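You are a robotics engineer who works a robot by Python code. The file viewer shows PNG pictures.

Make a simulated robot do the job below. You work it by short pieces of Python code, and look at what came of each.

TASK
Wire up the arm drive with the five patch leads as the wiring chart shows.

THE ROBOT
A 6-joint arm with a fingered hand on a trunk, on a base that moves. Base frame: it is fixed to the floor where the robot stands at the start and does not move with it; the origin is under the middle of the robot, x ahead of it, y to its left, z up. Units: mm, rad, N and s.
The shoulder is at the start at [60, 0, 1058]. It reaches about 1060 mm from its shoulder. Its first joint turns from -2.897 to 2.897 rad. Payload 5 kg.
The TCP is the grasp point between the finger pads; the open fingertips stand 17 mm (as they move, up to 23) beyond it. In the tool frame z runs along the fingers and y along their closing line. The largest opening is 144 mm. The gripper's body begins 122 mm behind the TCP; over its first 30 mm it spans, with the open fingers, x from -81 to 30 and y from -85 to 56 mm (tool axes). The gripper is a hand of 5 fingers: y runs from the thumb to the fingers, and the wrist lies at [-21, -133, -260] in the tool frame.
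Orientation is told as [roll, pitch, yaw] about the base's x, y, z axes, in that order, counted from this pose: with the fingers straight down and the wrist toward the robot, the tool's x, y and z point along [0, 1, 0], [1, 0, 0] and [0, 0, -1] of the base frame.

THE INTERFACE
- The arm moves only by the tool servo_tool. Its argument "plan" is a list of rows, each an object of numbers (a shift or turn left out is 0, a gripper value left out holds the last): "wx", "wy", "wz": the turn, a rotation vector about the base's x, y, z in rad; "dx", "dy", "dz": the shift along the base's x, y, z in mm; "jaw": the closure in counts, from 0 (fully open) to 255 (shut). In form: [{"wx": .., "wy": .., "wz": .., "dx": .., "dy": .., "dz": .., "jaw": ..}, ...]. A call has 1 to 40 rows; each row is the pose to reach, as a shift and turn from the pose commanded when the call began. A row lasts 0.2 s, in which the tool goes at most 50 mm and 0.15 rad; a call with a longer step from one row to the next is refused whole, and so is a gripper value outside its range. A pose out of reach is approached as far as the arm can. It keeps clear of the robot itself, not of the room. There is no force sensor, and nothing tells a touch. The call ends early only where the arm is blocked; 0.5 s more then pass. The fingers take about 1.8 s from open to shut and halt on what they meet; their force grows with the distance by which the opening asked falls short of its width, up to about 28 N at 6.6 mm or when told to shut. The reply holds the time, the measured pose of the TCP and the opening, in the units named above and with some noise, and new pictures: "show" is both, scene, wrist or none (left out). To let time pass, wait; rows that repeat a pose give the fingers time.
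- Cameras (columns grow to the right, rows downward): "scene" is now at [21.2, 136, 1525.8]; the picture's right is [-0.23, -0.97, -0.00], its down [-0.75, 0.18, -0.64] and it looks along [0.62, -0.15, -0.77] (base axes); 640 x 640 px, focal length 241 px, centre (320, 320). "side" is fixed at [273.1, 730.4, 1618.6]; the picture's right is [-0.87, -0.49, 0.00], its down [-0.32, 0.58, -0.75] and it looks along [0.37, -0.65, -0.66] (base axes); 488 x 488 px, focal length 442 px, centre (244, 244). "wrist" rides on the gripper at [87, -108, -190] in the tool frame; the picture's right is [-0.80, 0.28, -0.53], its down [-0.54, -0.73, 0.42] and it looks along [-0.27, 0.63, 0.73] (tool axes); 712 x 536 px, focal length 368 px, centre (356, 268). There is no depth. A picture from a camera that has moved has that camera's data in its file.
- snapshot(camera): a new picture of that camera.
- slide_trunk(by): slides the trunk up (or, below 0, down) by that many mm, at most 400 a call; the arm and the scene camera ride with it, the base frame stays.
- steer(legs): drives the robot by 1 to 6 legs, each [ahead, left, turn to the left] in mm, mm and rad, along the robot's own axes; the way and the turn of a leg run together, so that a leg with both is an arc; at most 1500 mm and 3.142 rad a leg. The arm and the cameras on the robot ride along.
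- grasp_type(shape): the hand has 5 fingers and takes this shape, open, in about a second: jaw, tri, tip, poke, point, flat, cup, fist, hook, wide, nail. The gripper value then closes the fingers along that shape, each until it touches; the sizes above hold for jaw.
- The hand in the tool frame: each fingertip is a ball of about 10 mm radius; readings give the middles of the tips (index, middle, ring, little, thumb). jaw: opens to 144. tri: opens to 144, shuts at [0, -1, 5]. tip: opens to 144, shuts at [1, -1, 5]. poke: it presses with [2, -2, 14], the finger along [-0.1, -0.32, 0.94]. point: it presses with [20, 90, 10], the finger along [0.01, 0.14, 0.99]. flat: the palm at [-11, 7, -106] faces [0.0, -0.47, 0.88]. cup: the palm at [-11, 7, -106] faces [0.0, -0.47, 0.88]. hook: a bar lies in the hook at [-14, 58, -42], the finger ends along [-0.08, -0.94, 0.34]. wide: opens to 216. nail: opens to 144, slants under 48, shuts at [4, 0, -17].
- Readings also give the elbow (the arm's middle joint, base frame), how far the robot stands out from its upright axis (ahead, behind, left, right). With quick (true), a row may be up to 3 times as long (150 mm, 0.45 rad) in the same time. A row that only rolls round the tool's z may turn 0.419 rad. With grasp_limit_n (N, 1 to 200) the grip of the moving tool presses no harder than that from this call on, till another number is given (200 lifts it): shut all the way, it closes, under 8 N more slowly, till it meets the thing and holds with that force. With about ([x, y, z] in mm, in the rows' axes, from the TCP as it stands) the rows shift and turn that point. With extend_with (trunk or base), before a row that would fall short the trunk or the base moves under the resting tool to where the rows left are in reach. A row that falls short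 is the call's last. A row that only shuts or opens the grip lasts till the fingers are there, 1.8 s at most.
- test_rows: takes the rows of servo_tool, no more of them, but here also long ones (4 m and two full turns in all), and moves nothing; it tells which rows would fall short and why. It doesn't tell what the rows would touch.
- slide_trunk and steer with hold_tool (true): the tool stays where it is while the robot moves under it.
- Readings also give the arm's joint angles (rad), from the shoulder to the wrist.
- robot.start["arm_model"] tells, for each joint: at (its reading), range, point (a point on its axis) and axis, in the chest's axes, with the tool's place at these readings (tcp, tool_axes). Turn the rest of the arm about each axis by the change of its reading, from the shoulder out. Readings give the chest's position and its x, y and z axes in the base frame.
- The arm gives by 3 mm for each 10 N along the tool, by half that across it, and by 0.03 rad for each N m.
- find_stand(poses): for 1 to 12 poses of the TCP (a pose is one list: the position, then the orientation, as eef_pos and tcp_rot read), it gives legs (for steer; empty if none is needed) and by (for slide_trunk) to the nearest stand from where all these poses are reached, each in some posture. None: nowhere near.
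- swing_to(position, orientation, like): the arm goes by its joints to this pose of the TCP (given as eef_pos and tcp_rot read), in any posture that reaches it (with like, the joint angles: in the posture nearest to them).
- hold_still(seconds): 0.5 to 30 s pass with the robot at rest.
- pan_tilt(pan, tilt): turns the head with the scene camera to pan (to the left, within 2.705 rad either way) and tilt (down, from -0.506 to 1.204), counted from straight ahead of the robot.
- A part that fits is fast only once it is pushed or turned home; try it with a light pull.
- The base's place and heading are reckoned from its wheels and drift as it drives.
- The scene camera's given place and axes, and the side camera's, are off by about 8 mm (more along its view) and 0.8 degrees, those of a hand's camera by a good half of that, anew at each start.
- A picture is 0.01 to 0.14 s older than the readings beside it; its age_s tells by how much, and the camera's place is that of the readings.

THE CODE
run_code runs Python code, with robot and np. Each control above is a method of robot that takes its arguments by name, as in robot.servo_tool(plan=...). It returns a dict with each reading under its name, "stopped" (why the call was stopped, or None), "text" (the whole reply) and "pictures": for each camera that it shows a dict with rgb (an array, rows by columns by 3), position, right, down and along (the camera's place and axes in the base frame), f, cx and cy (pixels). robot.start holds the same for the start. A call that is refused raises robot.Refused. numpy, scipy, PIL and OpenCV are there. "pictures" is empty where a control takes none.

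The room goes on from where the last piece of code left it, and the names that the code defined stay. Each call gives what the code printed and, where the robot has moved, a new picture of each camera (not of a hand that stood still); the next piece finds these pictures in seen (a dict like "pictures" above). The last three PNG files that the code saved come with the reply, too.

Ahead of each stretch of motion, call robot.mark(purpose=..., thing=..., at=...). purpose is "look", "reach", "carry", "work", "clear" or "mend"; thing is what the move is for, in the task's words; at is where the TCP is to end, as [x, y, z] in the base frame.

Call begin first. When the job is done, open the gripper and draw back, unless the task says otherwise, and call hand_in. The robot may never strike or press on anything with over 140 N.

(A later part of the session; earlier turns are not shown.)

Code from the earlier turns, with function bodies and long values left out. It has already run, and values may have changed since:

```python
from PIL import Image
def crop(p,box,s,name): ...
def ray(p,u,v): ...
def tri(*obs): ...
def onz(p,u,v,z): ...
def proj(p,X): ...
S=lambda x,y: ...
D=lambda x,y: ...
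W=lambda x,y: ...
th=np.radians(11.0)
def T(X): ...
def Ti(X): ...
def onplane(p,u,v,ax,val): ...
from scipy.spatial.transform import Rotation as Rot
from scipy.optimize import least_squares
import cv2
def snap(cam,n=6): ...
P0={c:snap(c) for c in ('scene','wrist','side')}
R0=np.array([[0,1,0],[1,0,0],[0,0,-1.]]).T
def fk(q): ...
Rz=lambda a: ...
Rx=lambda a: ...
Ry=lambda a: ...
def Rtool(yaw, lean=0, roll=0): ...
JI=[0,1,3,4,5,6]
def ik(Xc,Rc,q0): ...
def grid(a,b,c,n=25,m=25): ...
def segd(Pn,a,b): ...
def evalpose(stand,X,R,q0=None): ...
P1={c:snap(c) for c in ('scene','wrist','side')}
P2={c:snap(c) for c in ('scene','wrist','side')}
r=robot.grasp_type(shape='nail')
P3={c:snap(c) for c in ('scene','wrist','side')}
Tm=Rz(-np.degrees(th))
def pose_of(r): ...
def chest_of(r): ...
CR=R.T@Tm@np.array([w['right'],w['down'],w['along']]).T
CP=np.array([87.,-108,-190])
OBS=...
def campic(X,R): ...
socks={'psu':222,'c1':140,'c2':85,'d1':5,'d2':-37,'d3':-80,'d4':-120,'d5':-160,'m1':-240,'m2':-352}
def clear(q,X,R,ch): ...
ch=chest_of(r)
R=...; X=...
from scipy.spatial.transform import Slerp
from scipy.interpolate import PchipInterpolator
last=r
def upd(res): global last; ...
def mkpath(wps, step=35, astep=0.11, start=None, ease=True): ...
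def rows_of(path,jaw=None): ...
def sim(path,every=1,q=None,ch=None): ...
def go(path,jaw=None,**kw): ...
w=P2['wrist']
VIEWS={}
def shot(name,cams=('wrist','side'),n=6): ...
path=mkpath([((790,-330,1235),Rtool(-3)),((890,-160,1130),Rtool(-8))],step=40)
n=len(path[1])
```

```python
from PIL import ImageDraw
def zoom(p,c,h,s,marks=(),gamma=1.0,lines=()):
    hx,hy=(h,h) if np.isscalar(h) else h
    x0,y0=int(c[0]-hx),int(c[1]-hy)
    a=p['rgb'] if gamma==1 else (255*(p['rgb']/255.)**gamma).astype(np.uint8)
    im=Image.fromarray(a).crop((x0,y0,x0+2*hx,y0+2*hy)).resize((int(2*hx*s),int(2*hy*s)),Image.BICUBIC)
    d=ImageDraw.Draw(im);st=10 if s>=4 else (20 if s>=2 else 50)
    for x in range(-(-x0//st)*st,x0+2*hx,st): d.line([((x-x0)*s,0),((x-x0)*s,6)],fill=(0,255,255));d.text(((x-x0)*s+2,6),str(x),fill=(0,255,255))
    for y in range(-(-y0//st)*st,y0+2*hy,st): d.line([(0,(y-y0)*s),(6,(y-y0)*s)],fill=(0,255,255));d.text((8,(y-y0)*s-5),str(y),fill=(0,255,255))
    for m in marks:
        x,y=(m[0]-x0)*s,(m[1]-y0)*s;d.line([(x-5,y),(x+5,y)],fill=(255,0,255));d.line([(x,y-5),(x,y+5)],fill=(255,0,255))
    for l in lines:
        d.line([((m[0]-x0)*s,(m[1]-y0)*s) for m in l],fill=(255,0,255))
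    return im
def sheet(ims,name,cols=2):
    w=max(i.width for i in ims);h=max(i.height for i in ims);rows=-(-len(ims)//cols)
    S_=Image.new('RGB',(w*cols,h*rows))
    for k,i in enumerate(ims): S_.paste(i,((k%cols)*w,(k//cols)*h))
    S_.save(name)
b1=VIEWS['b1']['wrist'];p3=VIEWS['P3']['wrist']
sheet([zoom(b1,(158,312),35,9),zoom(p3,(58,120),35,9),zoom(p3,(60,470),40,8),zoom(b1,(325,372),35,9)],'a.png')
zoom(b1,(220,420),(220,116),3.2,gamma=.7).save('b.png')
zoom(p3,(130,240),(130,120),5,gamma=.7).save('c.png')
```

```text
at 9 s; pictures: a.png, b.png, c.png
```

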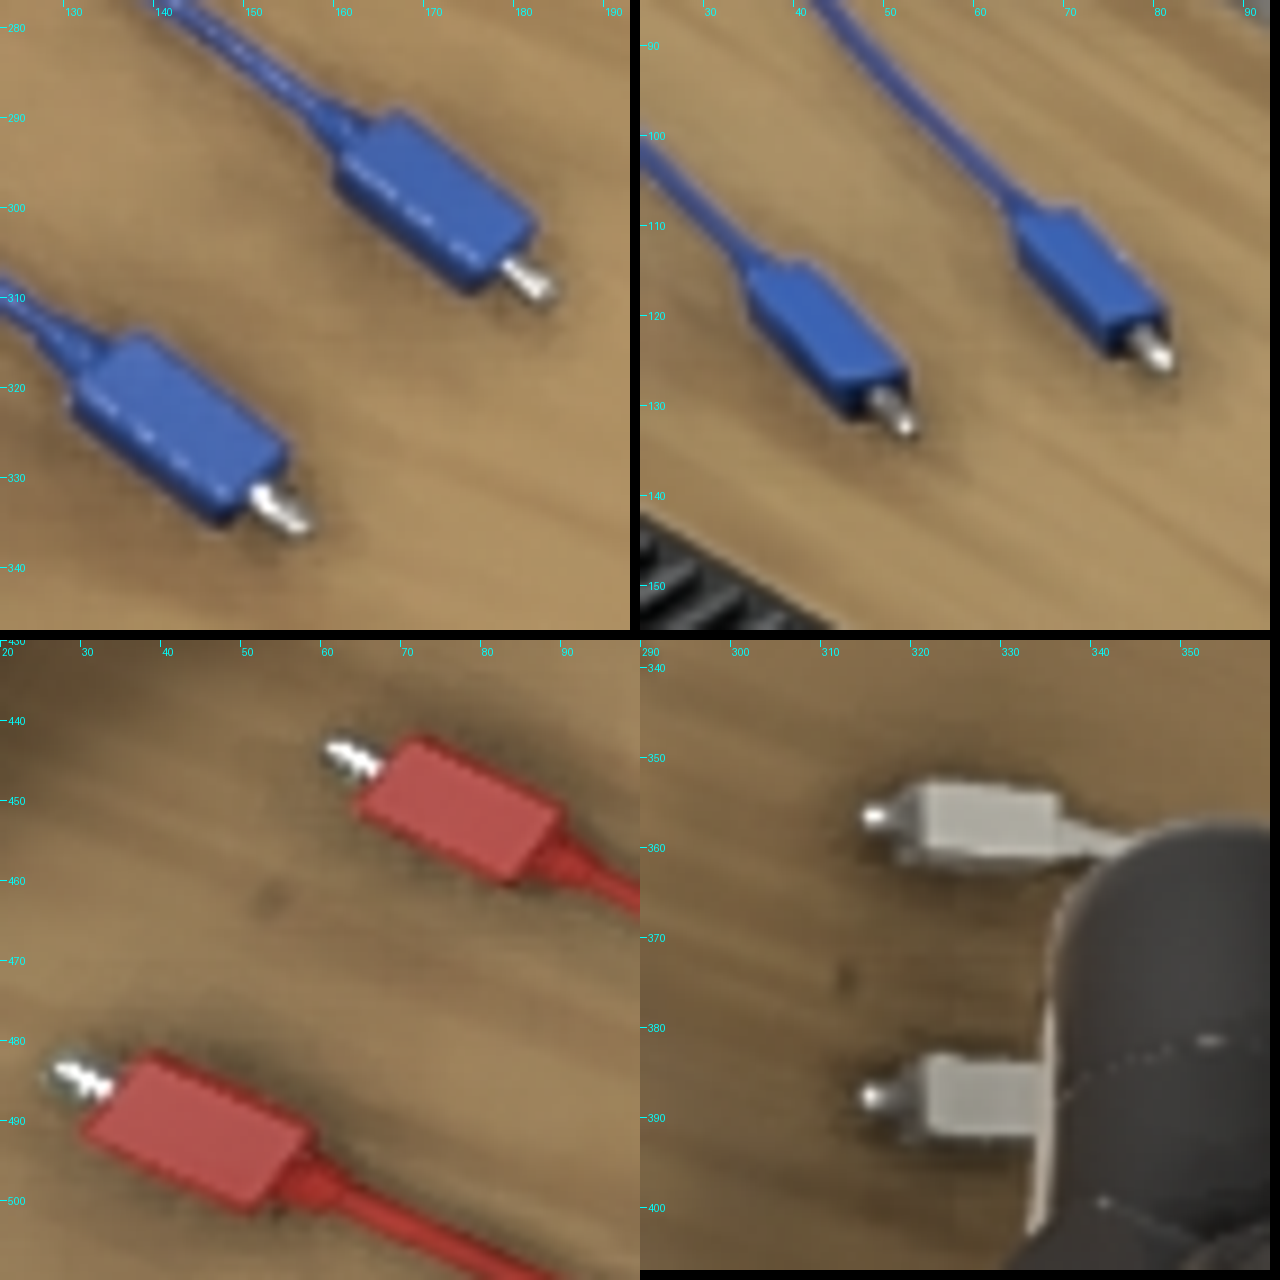

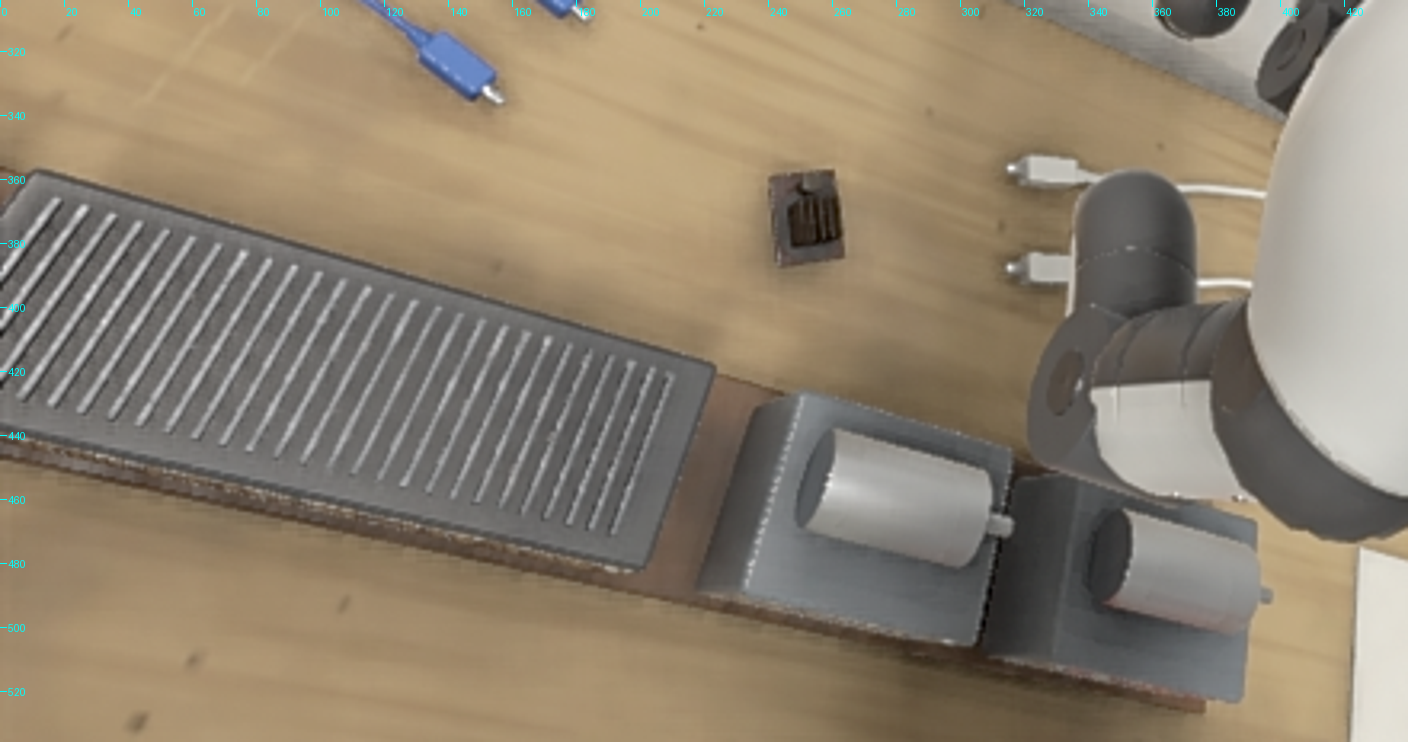

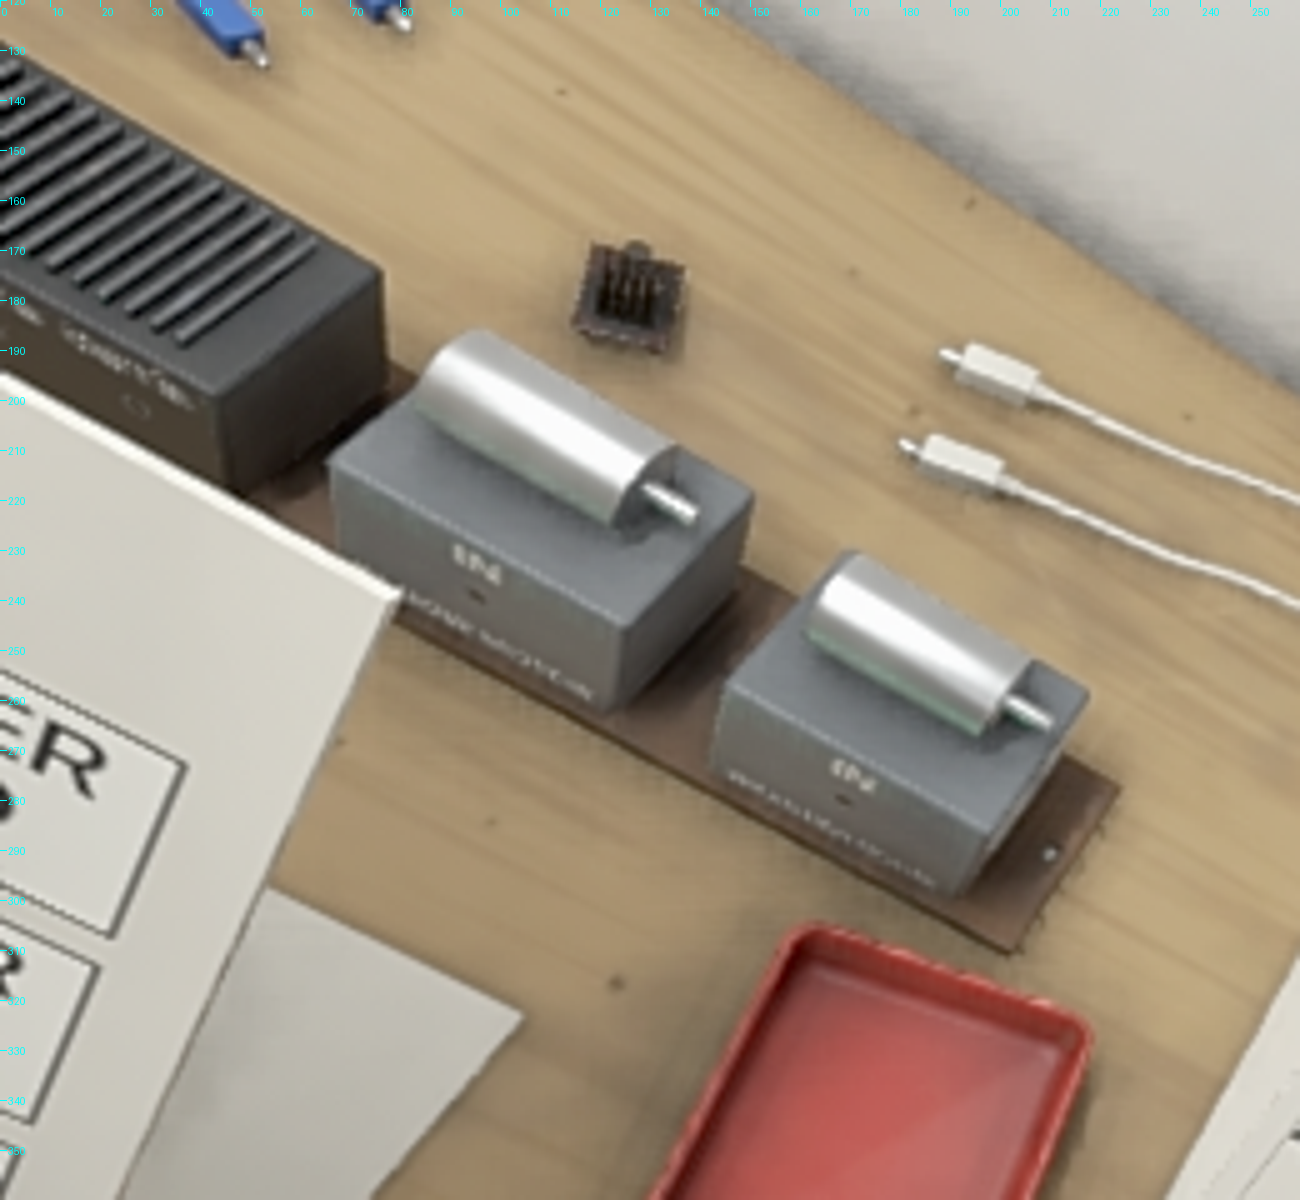

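```python
CAL=np.zeros(6)   # wrist: shift (camera axes), rotvec (camera axes)
def camT(p,cal=None):
    C=Tm@p['position'];M=Tm@np.array([p['right'],p['down'],p['along']]).T
    U,_,Vt=np.linalg.svd(M);M=U@Vt
    if cal is not None: C=C+M@cal[:3];M=M@Rot.from_rotvec(cal[3:]).as_matrix()
    return C,M
def pj(p,X,cal=None):
    C,M=camT(p,CAL if cal is None else cal);d=(np.array(X,float)-C)@M
    return np.stack([p['cx']+p['f']*d[...,0]/d[...,2],p['cy']+p['f']*d[...,1]/d[...,2]],-1)
def rayT(p,u,v,cal=None):
    C,M=camT(p,CAL if cal is None else cal);d=M@[(u-p['cx'])/p['f'],(v-p['cy'])/p['f'],1];return C,d/np.linalg.norm(d)
def hit(p,u,v,ax,val,cal=None):
    o,d=rayT(p,u,v,cal);return o+d*(val-o[ax])/d[ax]
def triT(obs,cal=None):
    A=np.zeros((3,3));b=np.zeros(3)
    for p,u,v in obs:
        o,d=rayT(p,u,v,cal);M=np.eye(3)-np.outer(d,d);A+=M;b+=M@o
    return np.linalg.solve(A,b)
TR={'b1tip':((81.3,125),(183.9,309.4)),'b2tip':((52.8,132.6),(156.9,335.7)),'w1tip':((188.6,190.6),(315.8,356.6)),'w2tip':((180.6,208.8),(315.3,387.7)),
'kA':((112.4,138.2),(218.8,312.1)),'kB':((170.6,174.4),(290.6,339)),'kC':((194,160.8),(306.8,308.2)),'kD':((182.6,202.2),(312.9,374.3)),'kE':((237.6,203.2),(362.5,349.6)),
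'dBR':((76.6,174),(223.8,418.4)),'dFR':((43.4,199),(201.9,481.8)),'m1FL':((65.6,212),(232.2,489.6)),'m1FR':((124.6,244.8),(305,505.6)),'m1BR':((151,218.6),(316.9,444.6)),
'm2FL':((144.6,257),(329.7,510.9)),'m2FR':((196.4,285.6),(388.4,523)),'m2BR':((218,258.4),(392.8,466.5)),'bFR':((203,310),(376.6,526.2)),'foot2':((266,301),(425,475.3))}
TR={k:{'P3':v[0],'b1':v[1]} for k,v in TR.items()}
def trk(k,cal=None): return triT([(VIEWS[n]['wrist'],*uv) for n,uv in TR[k].items()],cal)
def ba(show=True):
    def f(c):
        res=[c[:3]/3,c[3:]/0.005];zs=[]
        for k in TR:
            X=trk(k,c)
            if k[0]=='k': zs.append(X[2])
            for n,uv in TR[k].items(): res.append((pj(VIEWS[n]['wrist'],X,c)-uv)/0.4)
        res.append((np.array(zs)-np.mean(zs))/1.0)
        return np.concatenate(res)
    s=least_squares(f,CAL,x_scale=[1,1,1,.002,.002,.002],loss='soft_l1')
    print('cal',s.x[:3],np.degrees(s.x[3:]),'sd',np.sqrt(np.diag(np.linalg.inv(s.jac.T@s.jac)))*[1,1,1,57,57,57])
    if show:
        for k in TR:
            X=trk(k,s.x);print(k,X.round(1),[float(np.linalg.norm(pj(VIEWS[n]['wrist'],X,s.x)-uv).round(1)) for n,uv in TR[k].items()])
    return s.x
CAL=ba()
# plug corners
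for nm,uv,z in [('top',[(131,320),(139,313.7),(155.2,326.6),(147.6,333.2)],800)]:
    Q=np.array([hit(b1,*a,2,z) for a in uv]);print(Q,np.linalg.norm(np.roll(Q,1,0)-Q,axis=1))
X,R=pose_of(last);print(pj(b1,X+np.array(last['fingertips'])@R.T))
```

```text
cal [0.23 0.21 0.04] [ 0.04 -0.08  0.77] sd [3.01 2.99 3.   0.21 0.19 0.12]
b1tip [1007.8  -61.6  804.7] [0.0, 0.1]
b2tip [962.3 -47.  804. ] [0.0, 0.1]
w1tip [1014.7 -267.1  804.1] [0.0, 0.0]
w2tip [ 969.  -278.7  803.2] [0.2, 0.2]
kA [1026.5 -105.9  797. ] [0.0, 0.0]
kB [1029.  -221.3  797.6] [0.0, 0.0]
kC [1090.7 -233.3  798.2] [0.2, 0.2]
kD [ 988.9 -272.   797.2] [0.1, 0.1]
kE [1060.9 -352.   797.5] [0.1, 0.2]
dBR [ 880.7 -151.1  865.7] [0.1, 0.2]
dFR [ 817.8 -151.9  866.7] [0.2, 0.2]
m1FL [ 816.8 -184.2  868.5] [0.0, 0.0]
m1FR [ 817.6 -270.8  869.2] [0.2, 0.2]
m1BR [ 881.7 -270.8  866.1] [0.3, 0.4]
m2FL [ 817.4 -303.1  868.9] [0.3, 0.4]
m2FR [ 818.8 -387.9  869.2] [0.3, 0.3]
m2BR [ 883.1 -389.7  865.2] [0.1, 0.1]
bFR [ 816.  -416.1  804.6] [0.2, 0.3]
foot2 [ 897.1 -503.9  798.1] [0.1, 0.1]
[[971.3  -11.16 800.  ]
 [982.45 -15.49 800.  ]
 [973.93 -39.93 800.  ]
 [962.65 -35.74 800.  ]] [26.05 11.96 25.88 12.03]
[[374.56 300.  ]
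 [442.88 325.74]
 [492.88 349.95]
 [537.83 366.22]
 [353.27 375.54]]
at 9 s; pictures: none, as the robot has not moved
```

```python
print(hit(p3,95.4,238.8,0,817.5),hit(p3,168.8,279.8,0,818),hit(p3,27,201,0,817.5),hit(b1,11,357,2,866))
upd(robot.grasp_type(shape='tip'));print(last['fingertips'])
shot('b1t',('wrist',))
path=mkpath([((945,-55,990),Rtool(-11)),((963,-26,885),Rtool(-12))],step=35)
sim(path,2)
```

```text
[ 817.5  -227.15  838.02] [ 818.   -346.48  838.75] [ 817.5  -126.02  835.27] [878.92  54.65 866.  ]
t 10.1 stop None X [ 892.8 -157.8 1131.3] rpy [-0.2 -0.2 -7.8] w 134.1 tips [-0.5, 75.2, 5.5] [1.3, -80.9, 2.3] q [0.038, -0.08, 0.0, 2.1, -0.283, 0.559, 0.066] chestz 1177.7
[[-0.5, 75.2, 5.5], [-11.8, -4.7, -67.7], [-34.8, -9.2, -78.4], [-53.1, -11.2, -88.7], [1.3, -80.9, 2.3]]
0 [ 900. -143. 1118.] [-0.   -0.05  2.1  -0.35  0.53  0.18] 0 {}
2 [ 917. -108. 1079.] [-0.09  0.05  2.1  -0.53  0.46  0.47] 0 {}
4 [ 937.  -69. 1020.] [-0.18  0.2   2.07 -0.82  0.38  0.89] 0 {}
6 [952. -43. 957.] [-0.23  0.37  2.03 -1.17  0.34  1.34] 0 {}
8 [960. -30. 905.] [-0.25  0.5   2.   -1.47  0.32  1.68] 0 {}
9 [963. -26. 885.] [-0.26  0.55  1.99 -1.59  0.32  1.81] 0 {}
at 12 s; pictures: scene, wrist, side
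```

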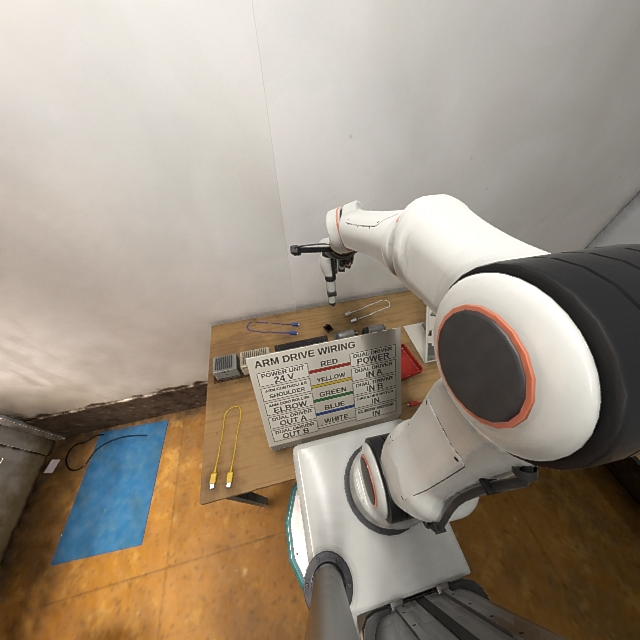

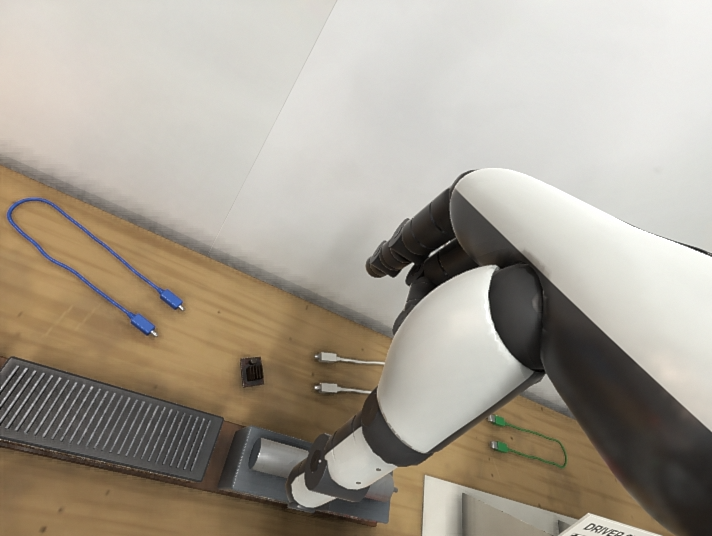

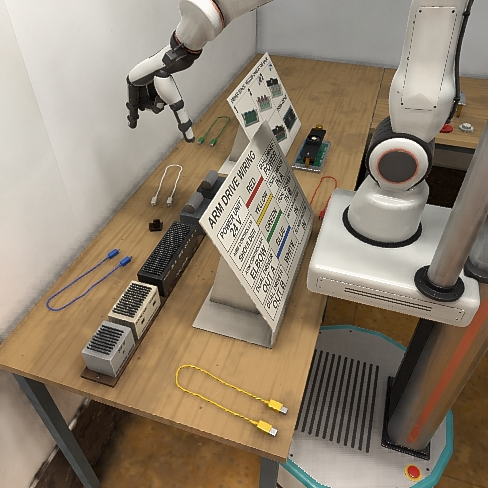

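```python
OFF=np.array([2.9,2.3,1.4])  # measured minus commanded seen so far is already in the measured start pose
n=len(path[1]);go(path,jaw=list(np.minimum(np.linspace(30,260,n),202)))
v=shot('b2',('wrist','side','scene'))
X,R=pose_of(last);print(last['fingertips'])
zoom(v['wrist'],(310,360),(130,110),5,marks=pj(v['wrist'],X+np.array(last['fingertips'])[[0,4]]@R.T),gamma=.7).save('a.png')
zoom(v['side'],(160,200),(100,100),6,gamma=.7).save('b.png')
```

```text
t 17.1 stop None X [960.2 -27.9 884.7] rpy [  0.2   0.2 -12.4] w 27.9 tips [0.1, 25.5, 6.4] [-0.3, -25.7, 4.2] q [-0.257, 0.545, 0.0, 1.99, -1.58, 0.321, 1.812] chestz 1177.4
[[0.1, 25.5, 6.4], [-11.8, -4.7, -67.7], [-36.0, -9.8, -79.0], [-52.2, -11.7, -87.5], [-0.3, -25.7, 4.2]]
at 17 s; pictures: scene, wrist, side, a.png, b.png
```

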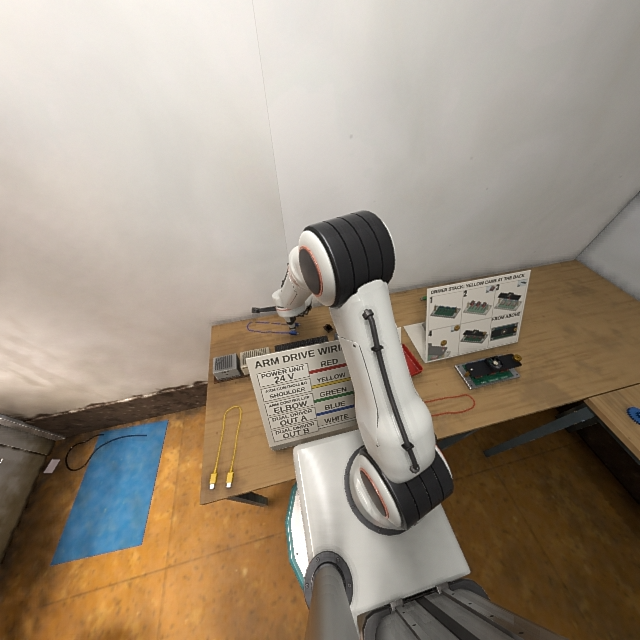

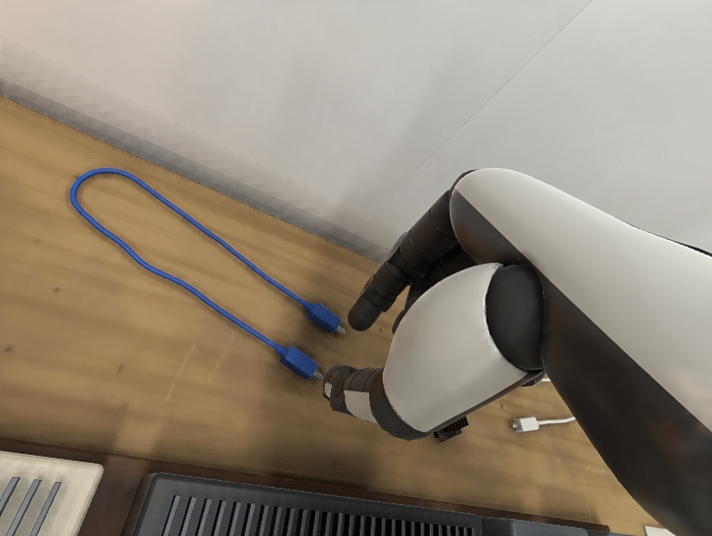

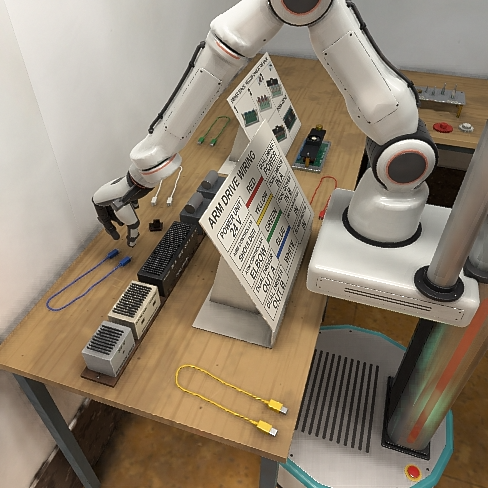

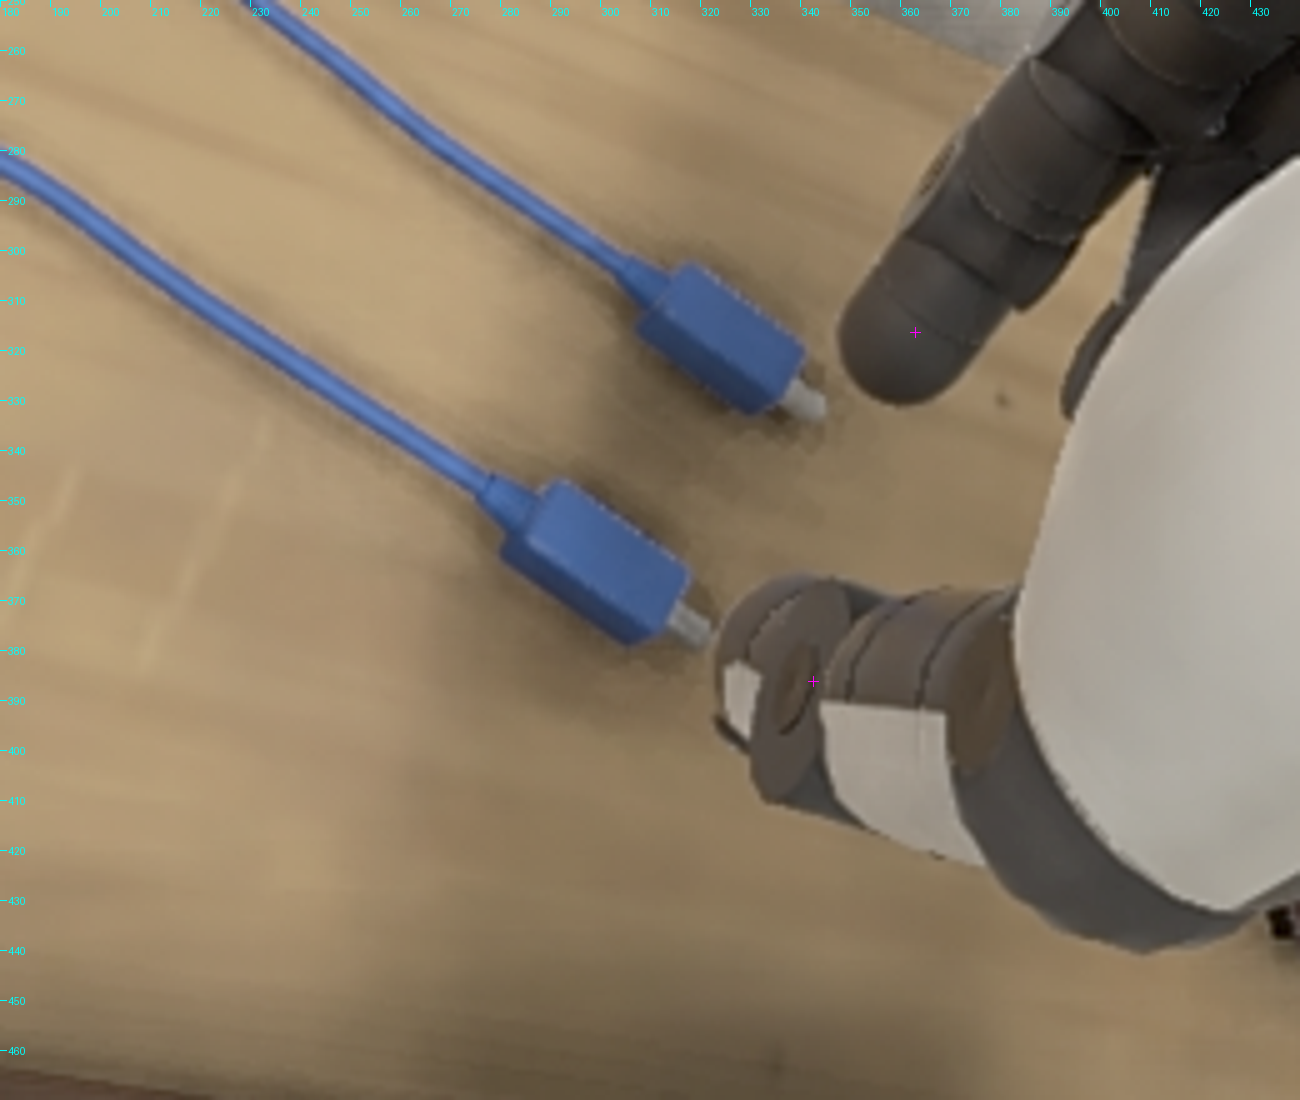

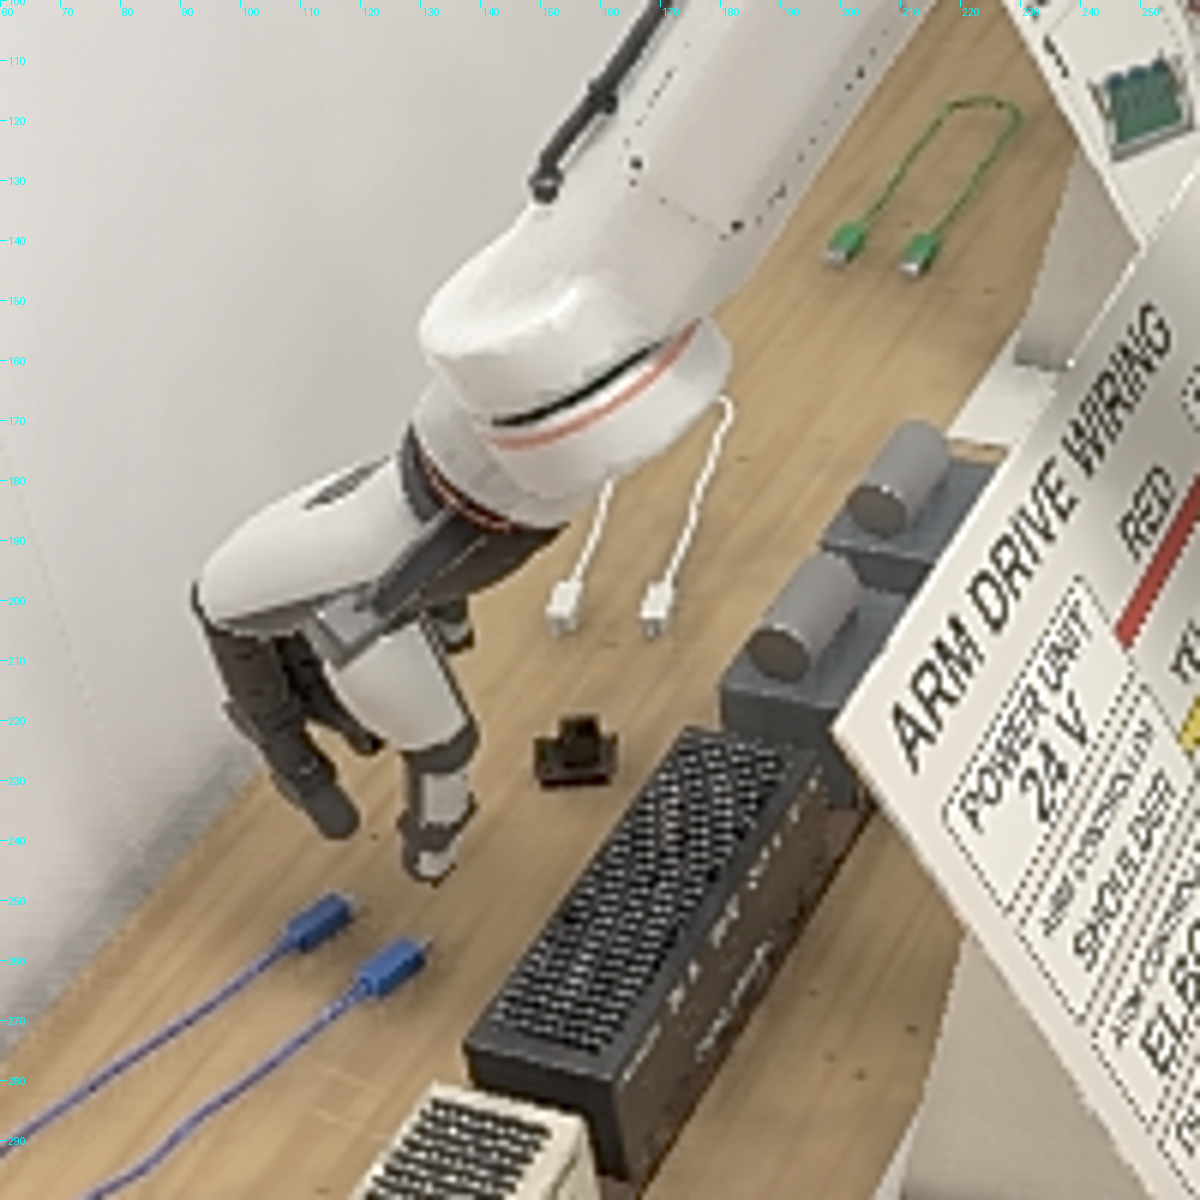

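```python
from scipy.ndimage import map_coordinates, gaussian_filter
from scipy.spatial import ConvexHull
CMD=(np.array([960.2,-28.2,883.7]),Rtool(-12.2))
TR['b1tip']['b2']=(343.6,332.2);TR['kA']['b2']=(380.4,330)
CAL=ba(False);print(trk('b1tip'),trk('kA'))
def lab(p):
    if 'lab' not in p: p['lab']=cv2.cvtColor(p['rgb'].astype(np.float32)/255,cv2.COLOR_RGB2LAB)*np.array([1,1.5,1.5],np.float32)
    return p['lab']
def edge_find(p,pts,nrm,rad=3,minG=2):
    L=lab(p);t=np.arange(-rad-1,rad+1.01,.25);tan=nrm[:,::-1]*[1,-1]
    prof=0
    for k in(-.7,0,.7):
        Q=pts[:,None]+nrm[:,None]*t[None,:,None]+k*tan[:,None]
        prof=prof+np.stack([map_coordinates(L[...,c],[Q[...,1]-.5,Q[...,0]-.5],order=1,mode='nearest') for c in range(3)],-1)/3
    g=np.linalg.norm(prof[:,8:]-prof[:,:-8],axis=2)/2;tt=t[4:-4]
    g2=g*np.exp(-.5*(tt/(rad*1.0))**2);i=g2.argmax(1);off=np.zeros(len(pts));ok=np.zeros(len(pts),bool)
    for j in range(len(pts)):
        a,b=max(0,i[j]-5),min(len(tt),i[j]+6);w_=np.clip(g[j,a:b]-.6*g[j,i[j]],0,None)
        off[j]=(w_*tt[a:b]).sum()/(w_.sum()+1e-9);ok[j]=g[j,i[j]]>minG and 0<i[j]<len(tt)-1
    ok&=(pts[:,0]>4)&(pts[:,0]<p['rgb'].shape[1]-4)&(pts[:,1]>4)&(pts[:,1]<p['rgb'].shape[0]-4)
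    return pts+nrm*off[:,None],ok
def fit_edges(model,x0,sig,rads=(4,3,2,1.5),mask=None,verbose=True):
    # model(x)-> list of (picture, A(2), B(2)) projected segments ; sig: prior sd
    x0=np.array(x0,float);x=x0.copy();sig=np.array(sig,float)
    for rad in rads:
        meas=[]
        for p,A,B in model(x):
            l=np.linalg.norm(B-A);n=int(min(40,max(2,l/1.5)));pts=A+np.outer(np.linspace(0,1,n),B-A);nr=np.array([B[1]-A[1],A[0]-B[0]])/max(l,1e-6)
            q,ok=edge_find(p,pts,np.tile(nr,(n,1)),rad)
            if mask is not None: ok&=mask(p,pts)
            meas.append(q[ok])
        def f(y):
            res=[]
            for (p,A,B),q in zip(model(y),meas):
                nr=np.array([B[1]-A[1],A[0]-B[0]]);res.append((q-A)@nr/np.linalg.norm(nr)/.4)
            return np.r_[np.concatenate(res),(y-x0)/sig]
        s=least_squares(f,x,x_scale=np.minimum(sig,1),loss='cauchy');x=s.x
    if verbose: print('fit',x,'n',sum(map(len,meas)),'med px',round(float(np.median(np.abs(s.fun[:-len(x)]))*.4),2))
    return x
def boxsegs(p,c,Rb,dims,cal=None,cut=.15,skipends=True):
    # silhouette edges of a box (x along the plug)
    C,_=camT(p,CAL if cal is None else cal);cl=Rb.T@(C-c);h=np.array(dims)/2;out=[]
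    for ax in range(3):
        a,b=[k for k in range(3) if k!=ax]
        for sa in(-1,1):
            for sb in(-1,1):
                va=cl[a]*sa>h[a];vb=cl[b]*sb>h[b]
                if va!=vb:
                    E=np.zeros((2,3));E[:,a]=sa*h[a];E[:,b]=sb*h[b];E[:,ax]=[-h[ax]*(1-2*cut),h[ax]*(1-2*cut)];out.append(E)
    return out
def plugfit(ps,x0,sig,**kw):
    # x: u,v,z,heading,pitch,roll,L,W,H
    def RR(x): return Rz(x[3])@Ry(-x[4])@Rx(x[5])
    x0=np.array(x0,float);E0=[(p,E/(x0[6:9]/2)) for p in ps for E in boxsegs(p,x0[:3],RR(x0),x0[6:9])]
    def model(x): return [(p,*pj(p,x[:3]+(E*x[6:9]/2)@RR(x).T)) for p,E in E0]
    x=fit_edges(model,x0,sig,**kw)
    return x,model(x)
b2=VIEWS['b2']['wrist']
xs=[]
for c0 in ([967,-27,804],[1012,-42,804]):
    x,m=plugfit([b2,b1,p3],c0+[-102,0,0,26,12,12],[5,5,5,5,.01,.01,3,3,3]);xs.append((x,m))
sheet([zoom(p,pj(p,xs[0][0][:3]/2+xs[1][0][:3]/2),42,7,lines=[(A,B) for x,m in xs for q,A,B in m if q is p]) for p in (b2,b1,p3)],'a.png')
```

```text
cal [-0.21  0.07 -0.33] [-0.51 -0.58  0.99] sd [3.01 3.   3.02 0.11 0.2  0.14]
[1003.88  -57.64  798.5 ] [1022.65 -102.08  789.87]
fit [ 965.68  -21.09  805.06 -109.23   -0.     -0.     26.06   11.81    1.91] n 98 med px 0.24
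fit [1010.41  -36.85  804.61 -108.91   -0.      0.     26.04   12.89   -0.73] n 93 med px 0.19
at 17 s; pictures: a.png
```

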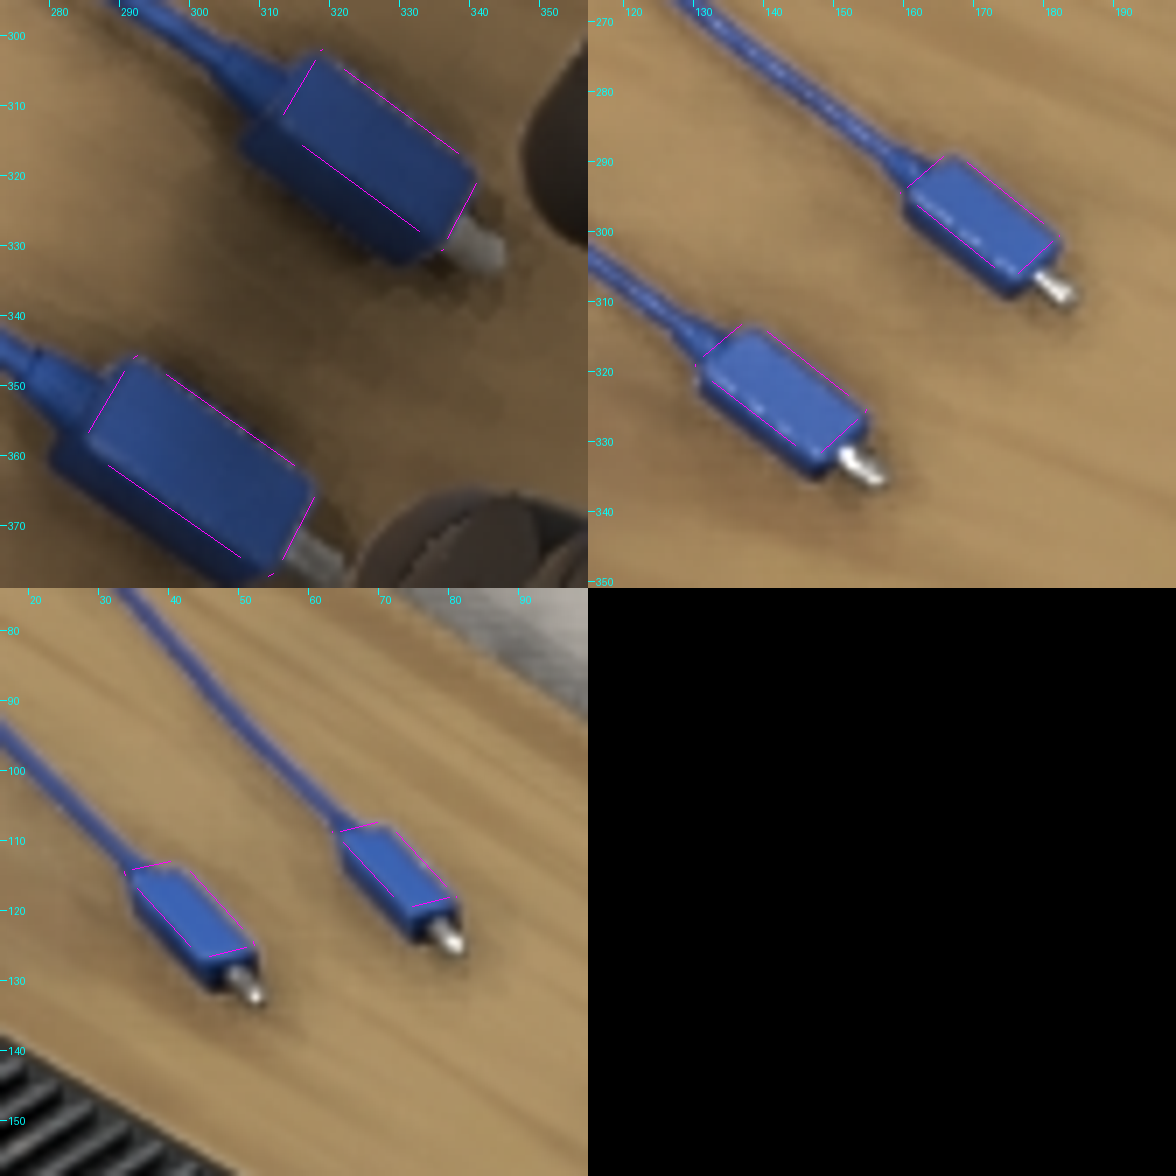

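```python
MODE=['lab']
def lab(p):
    k='f_'+MODE[0]
    if k not in p:
        a=p['rgb'].astype(np.float32)
        if MODE[0]=='lab': p[k]=cv2.cvtColor(a/255,cv2.COLOR_RGB2LAB)*np.array([1,1.5,1.5],np.float32)
        elif MODE[0]=='chroma': p[k]=200*(a+4)/(a.sum(2,keepdims=True)+12)
        elif MODE[0]=='log': p[k]=25*np.log(a+12)
    return p[k]
def ortho(p,z,u0,u1,v0,v1,res=1.0,cal=None):
    U,V=np.meshgrid(np.arange(u1,u0,-res),np.arange(v1,v0,-res),indexing='ij')
    q=pj(p,np.stack([U,V,np.full_like(U,z,dtype=float)],-1),cal).astype(np.float32)-.5
    return cv2.remap(p['rgb'],q[...,0],q[...,1],cv2.INTER_CUBIC)
ims=[Image.fromarray(ortho(VIEWS[n]['wrist'],792,700,1120,-520,280,0.8)) for n in ('P3','b1t','b2')]
sheet(ims,'a.png',cols=1)
MODE[0]='chroma';xs=[]
for c0 in ([964,-22,798],[1009,-37,798]):
    x,m=plugfit([b2,b1,p3],c0+[-109,0,0,26,12,11],[5,5,5,5,.01,.01,3,3,3]);xs.append((x,m))
sheet([zoom(p,pj(p,xs[0][0][:3]/2+xs[1][0][:3]/2),45,6,lines=[(A,B) for x,m in xs for q,A,B in m if q is p]) for p in (b2,b1)],'b.png')
ps=[robot.snapshot(camera='wrist')['pictures']['wrist'] for i in range(12)]
print(np.std([q['position'] for q in ps],0),np.std([q['along'] for q in ps],0)*1000)
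```

```text
fit [ 965.76  -20.71  800.34 -109.77   -0.      0.     26.34   11.75   11.95] n 99 med px 0.14
fit [1011.51  -37.12  797.18 -109.51    0.      0.     26.6    11.24   12.5 ] n 92 med px 0.12
[0. 0. 0.] [0. 0. 0.]
at 17 s; pictures: a.png, b.png
```

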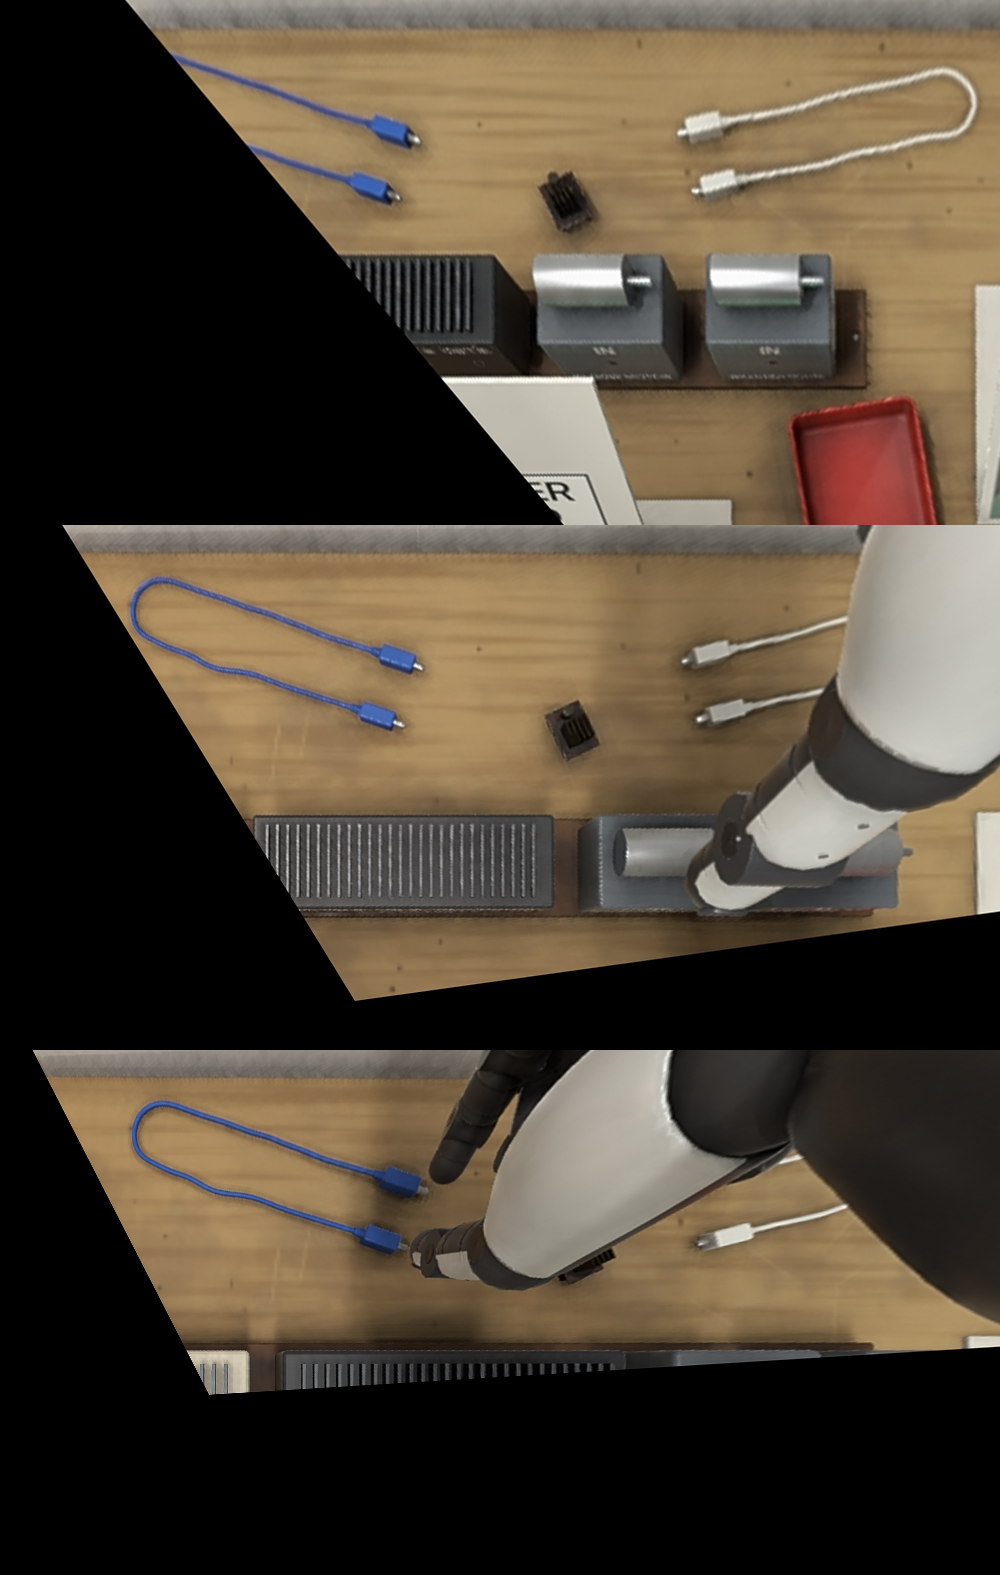

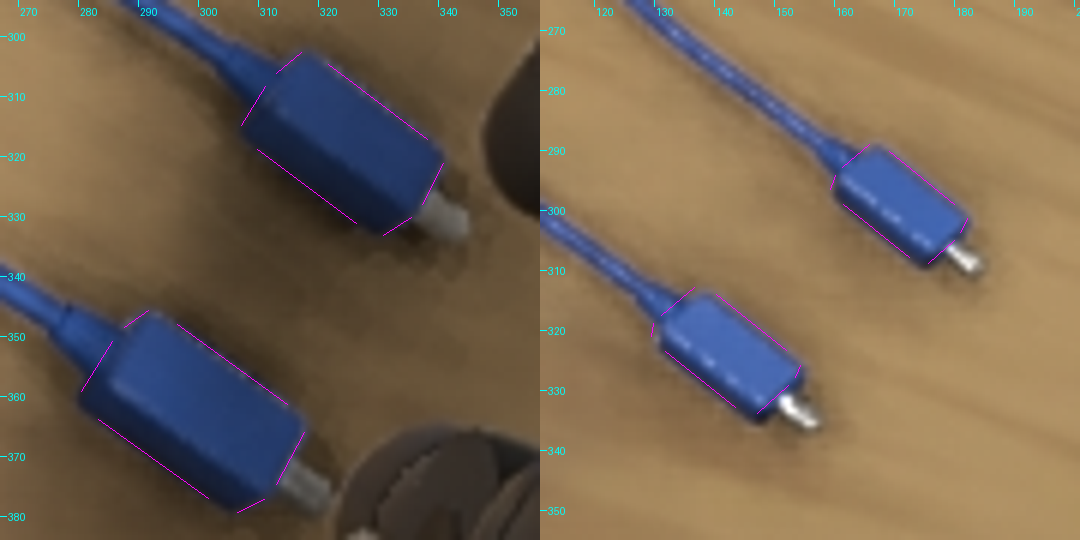

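```python
def mv(wps,jaw=None,step=35,astep=.11,ease=True,**kw):
    global CMD
    path=mkpath(wps,step,astep,start=CMD,ease=ease)
    if isinstance(jaw,tuple): jaw=list(np.linspace(jaw[0],jaw[1],len(path[1])))
    return run(path,jaw,**kw)
def run(path,jaw=None,**kw):
    global CMD
    res=go(path,jaw,**kw)
    if res['stopped']: print(res['text']);CMD=pose_of(res)
    else: CMD=path[1][-1]
    X,R=pose_of(res);print('   err',(X-CMD[0]).round(1),np.degrees(Rot.from_matrix(R@CMD[1].T).as_rotvec()).round(2))
    return res
hd=-109.7;dirv=Rz(hd)@[1,0,0]
G=np.array([965.8,-20.7,0])-3*dirv
Rg=Rtool(hd+90,lean=4)
tipc=np.array([0,0,5.3])
Xg=G+[0,0,792+9.5+9]-Rg@tipc;print(Xg)
sim(mkpath([(Xg+[0,0,30],Rg),(Xg,Rg)],25,start=CMD))
mv([(Xg+[0,0,30],Rg),(Xg,Rg)],step=20)
v=shot('b3');X,R=pose_of(last)
zoom(v['wrist'],(350,350),(70,60),9,marks=pj(v['wrist'],X+np.array(last['fingertips'])[[0,4]]@R.T),gamma=.7).save('a.png')
```

```text
[966.69 -18.22 815.79]
0 [964. -23. 871.] [-0.27  0.58  1.98 -1.66  0.34  1.95] 0 {}
1 [967. -18. 851.] [-0.28  0.63  1.96 -1.76  0.36  2.13] 0 {'chart1': (123, 151, 224)}
2 [967. -18. 830.] [-0.28  0.68  1.95 -1.87  0.37  2.26] 0 {'chart1': (116, 154, 233)}
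3 [967. -18. 816.] [-0.28  0.71  1.94 -1.94  0.38  2.33] 0 {'chart1': (112, 158, 239)}
t 18.5 stop None X [968.5 -17.9 817. ] rpy [  4.4   0.1 -19.5] w 28.0 tips [-0.2, 23.9, 6.3] [-0.3, -25.7, 4.2] q [-0.274, 0.712, 0.0, 1.941, -1.946, 0.368, 2.334] chestz 1177.5
   err [1.8 0.3 1.2] [ 0.37 -0.01  0.16]
at 18 s; pictures: scene, wrist, side, a.png
```

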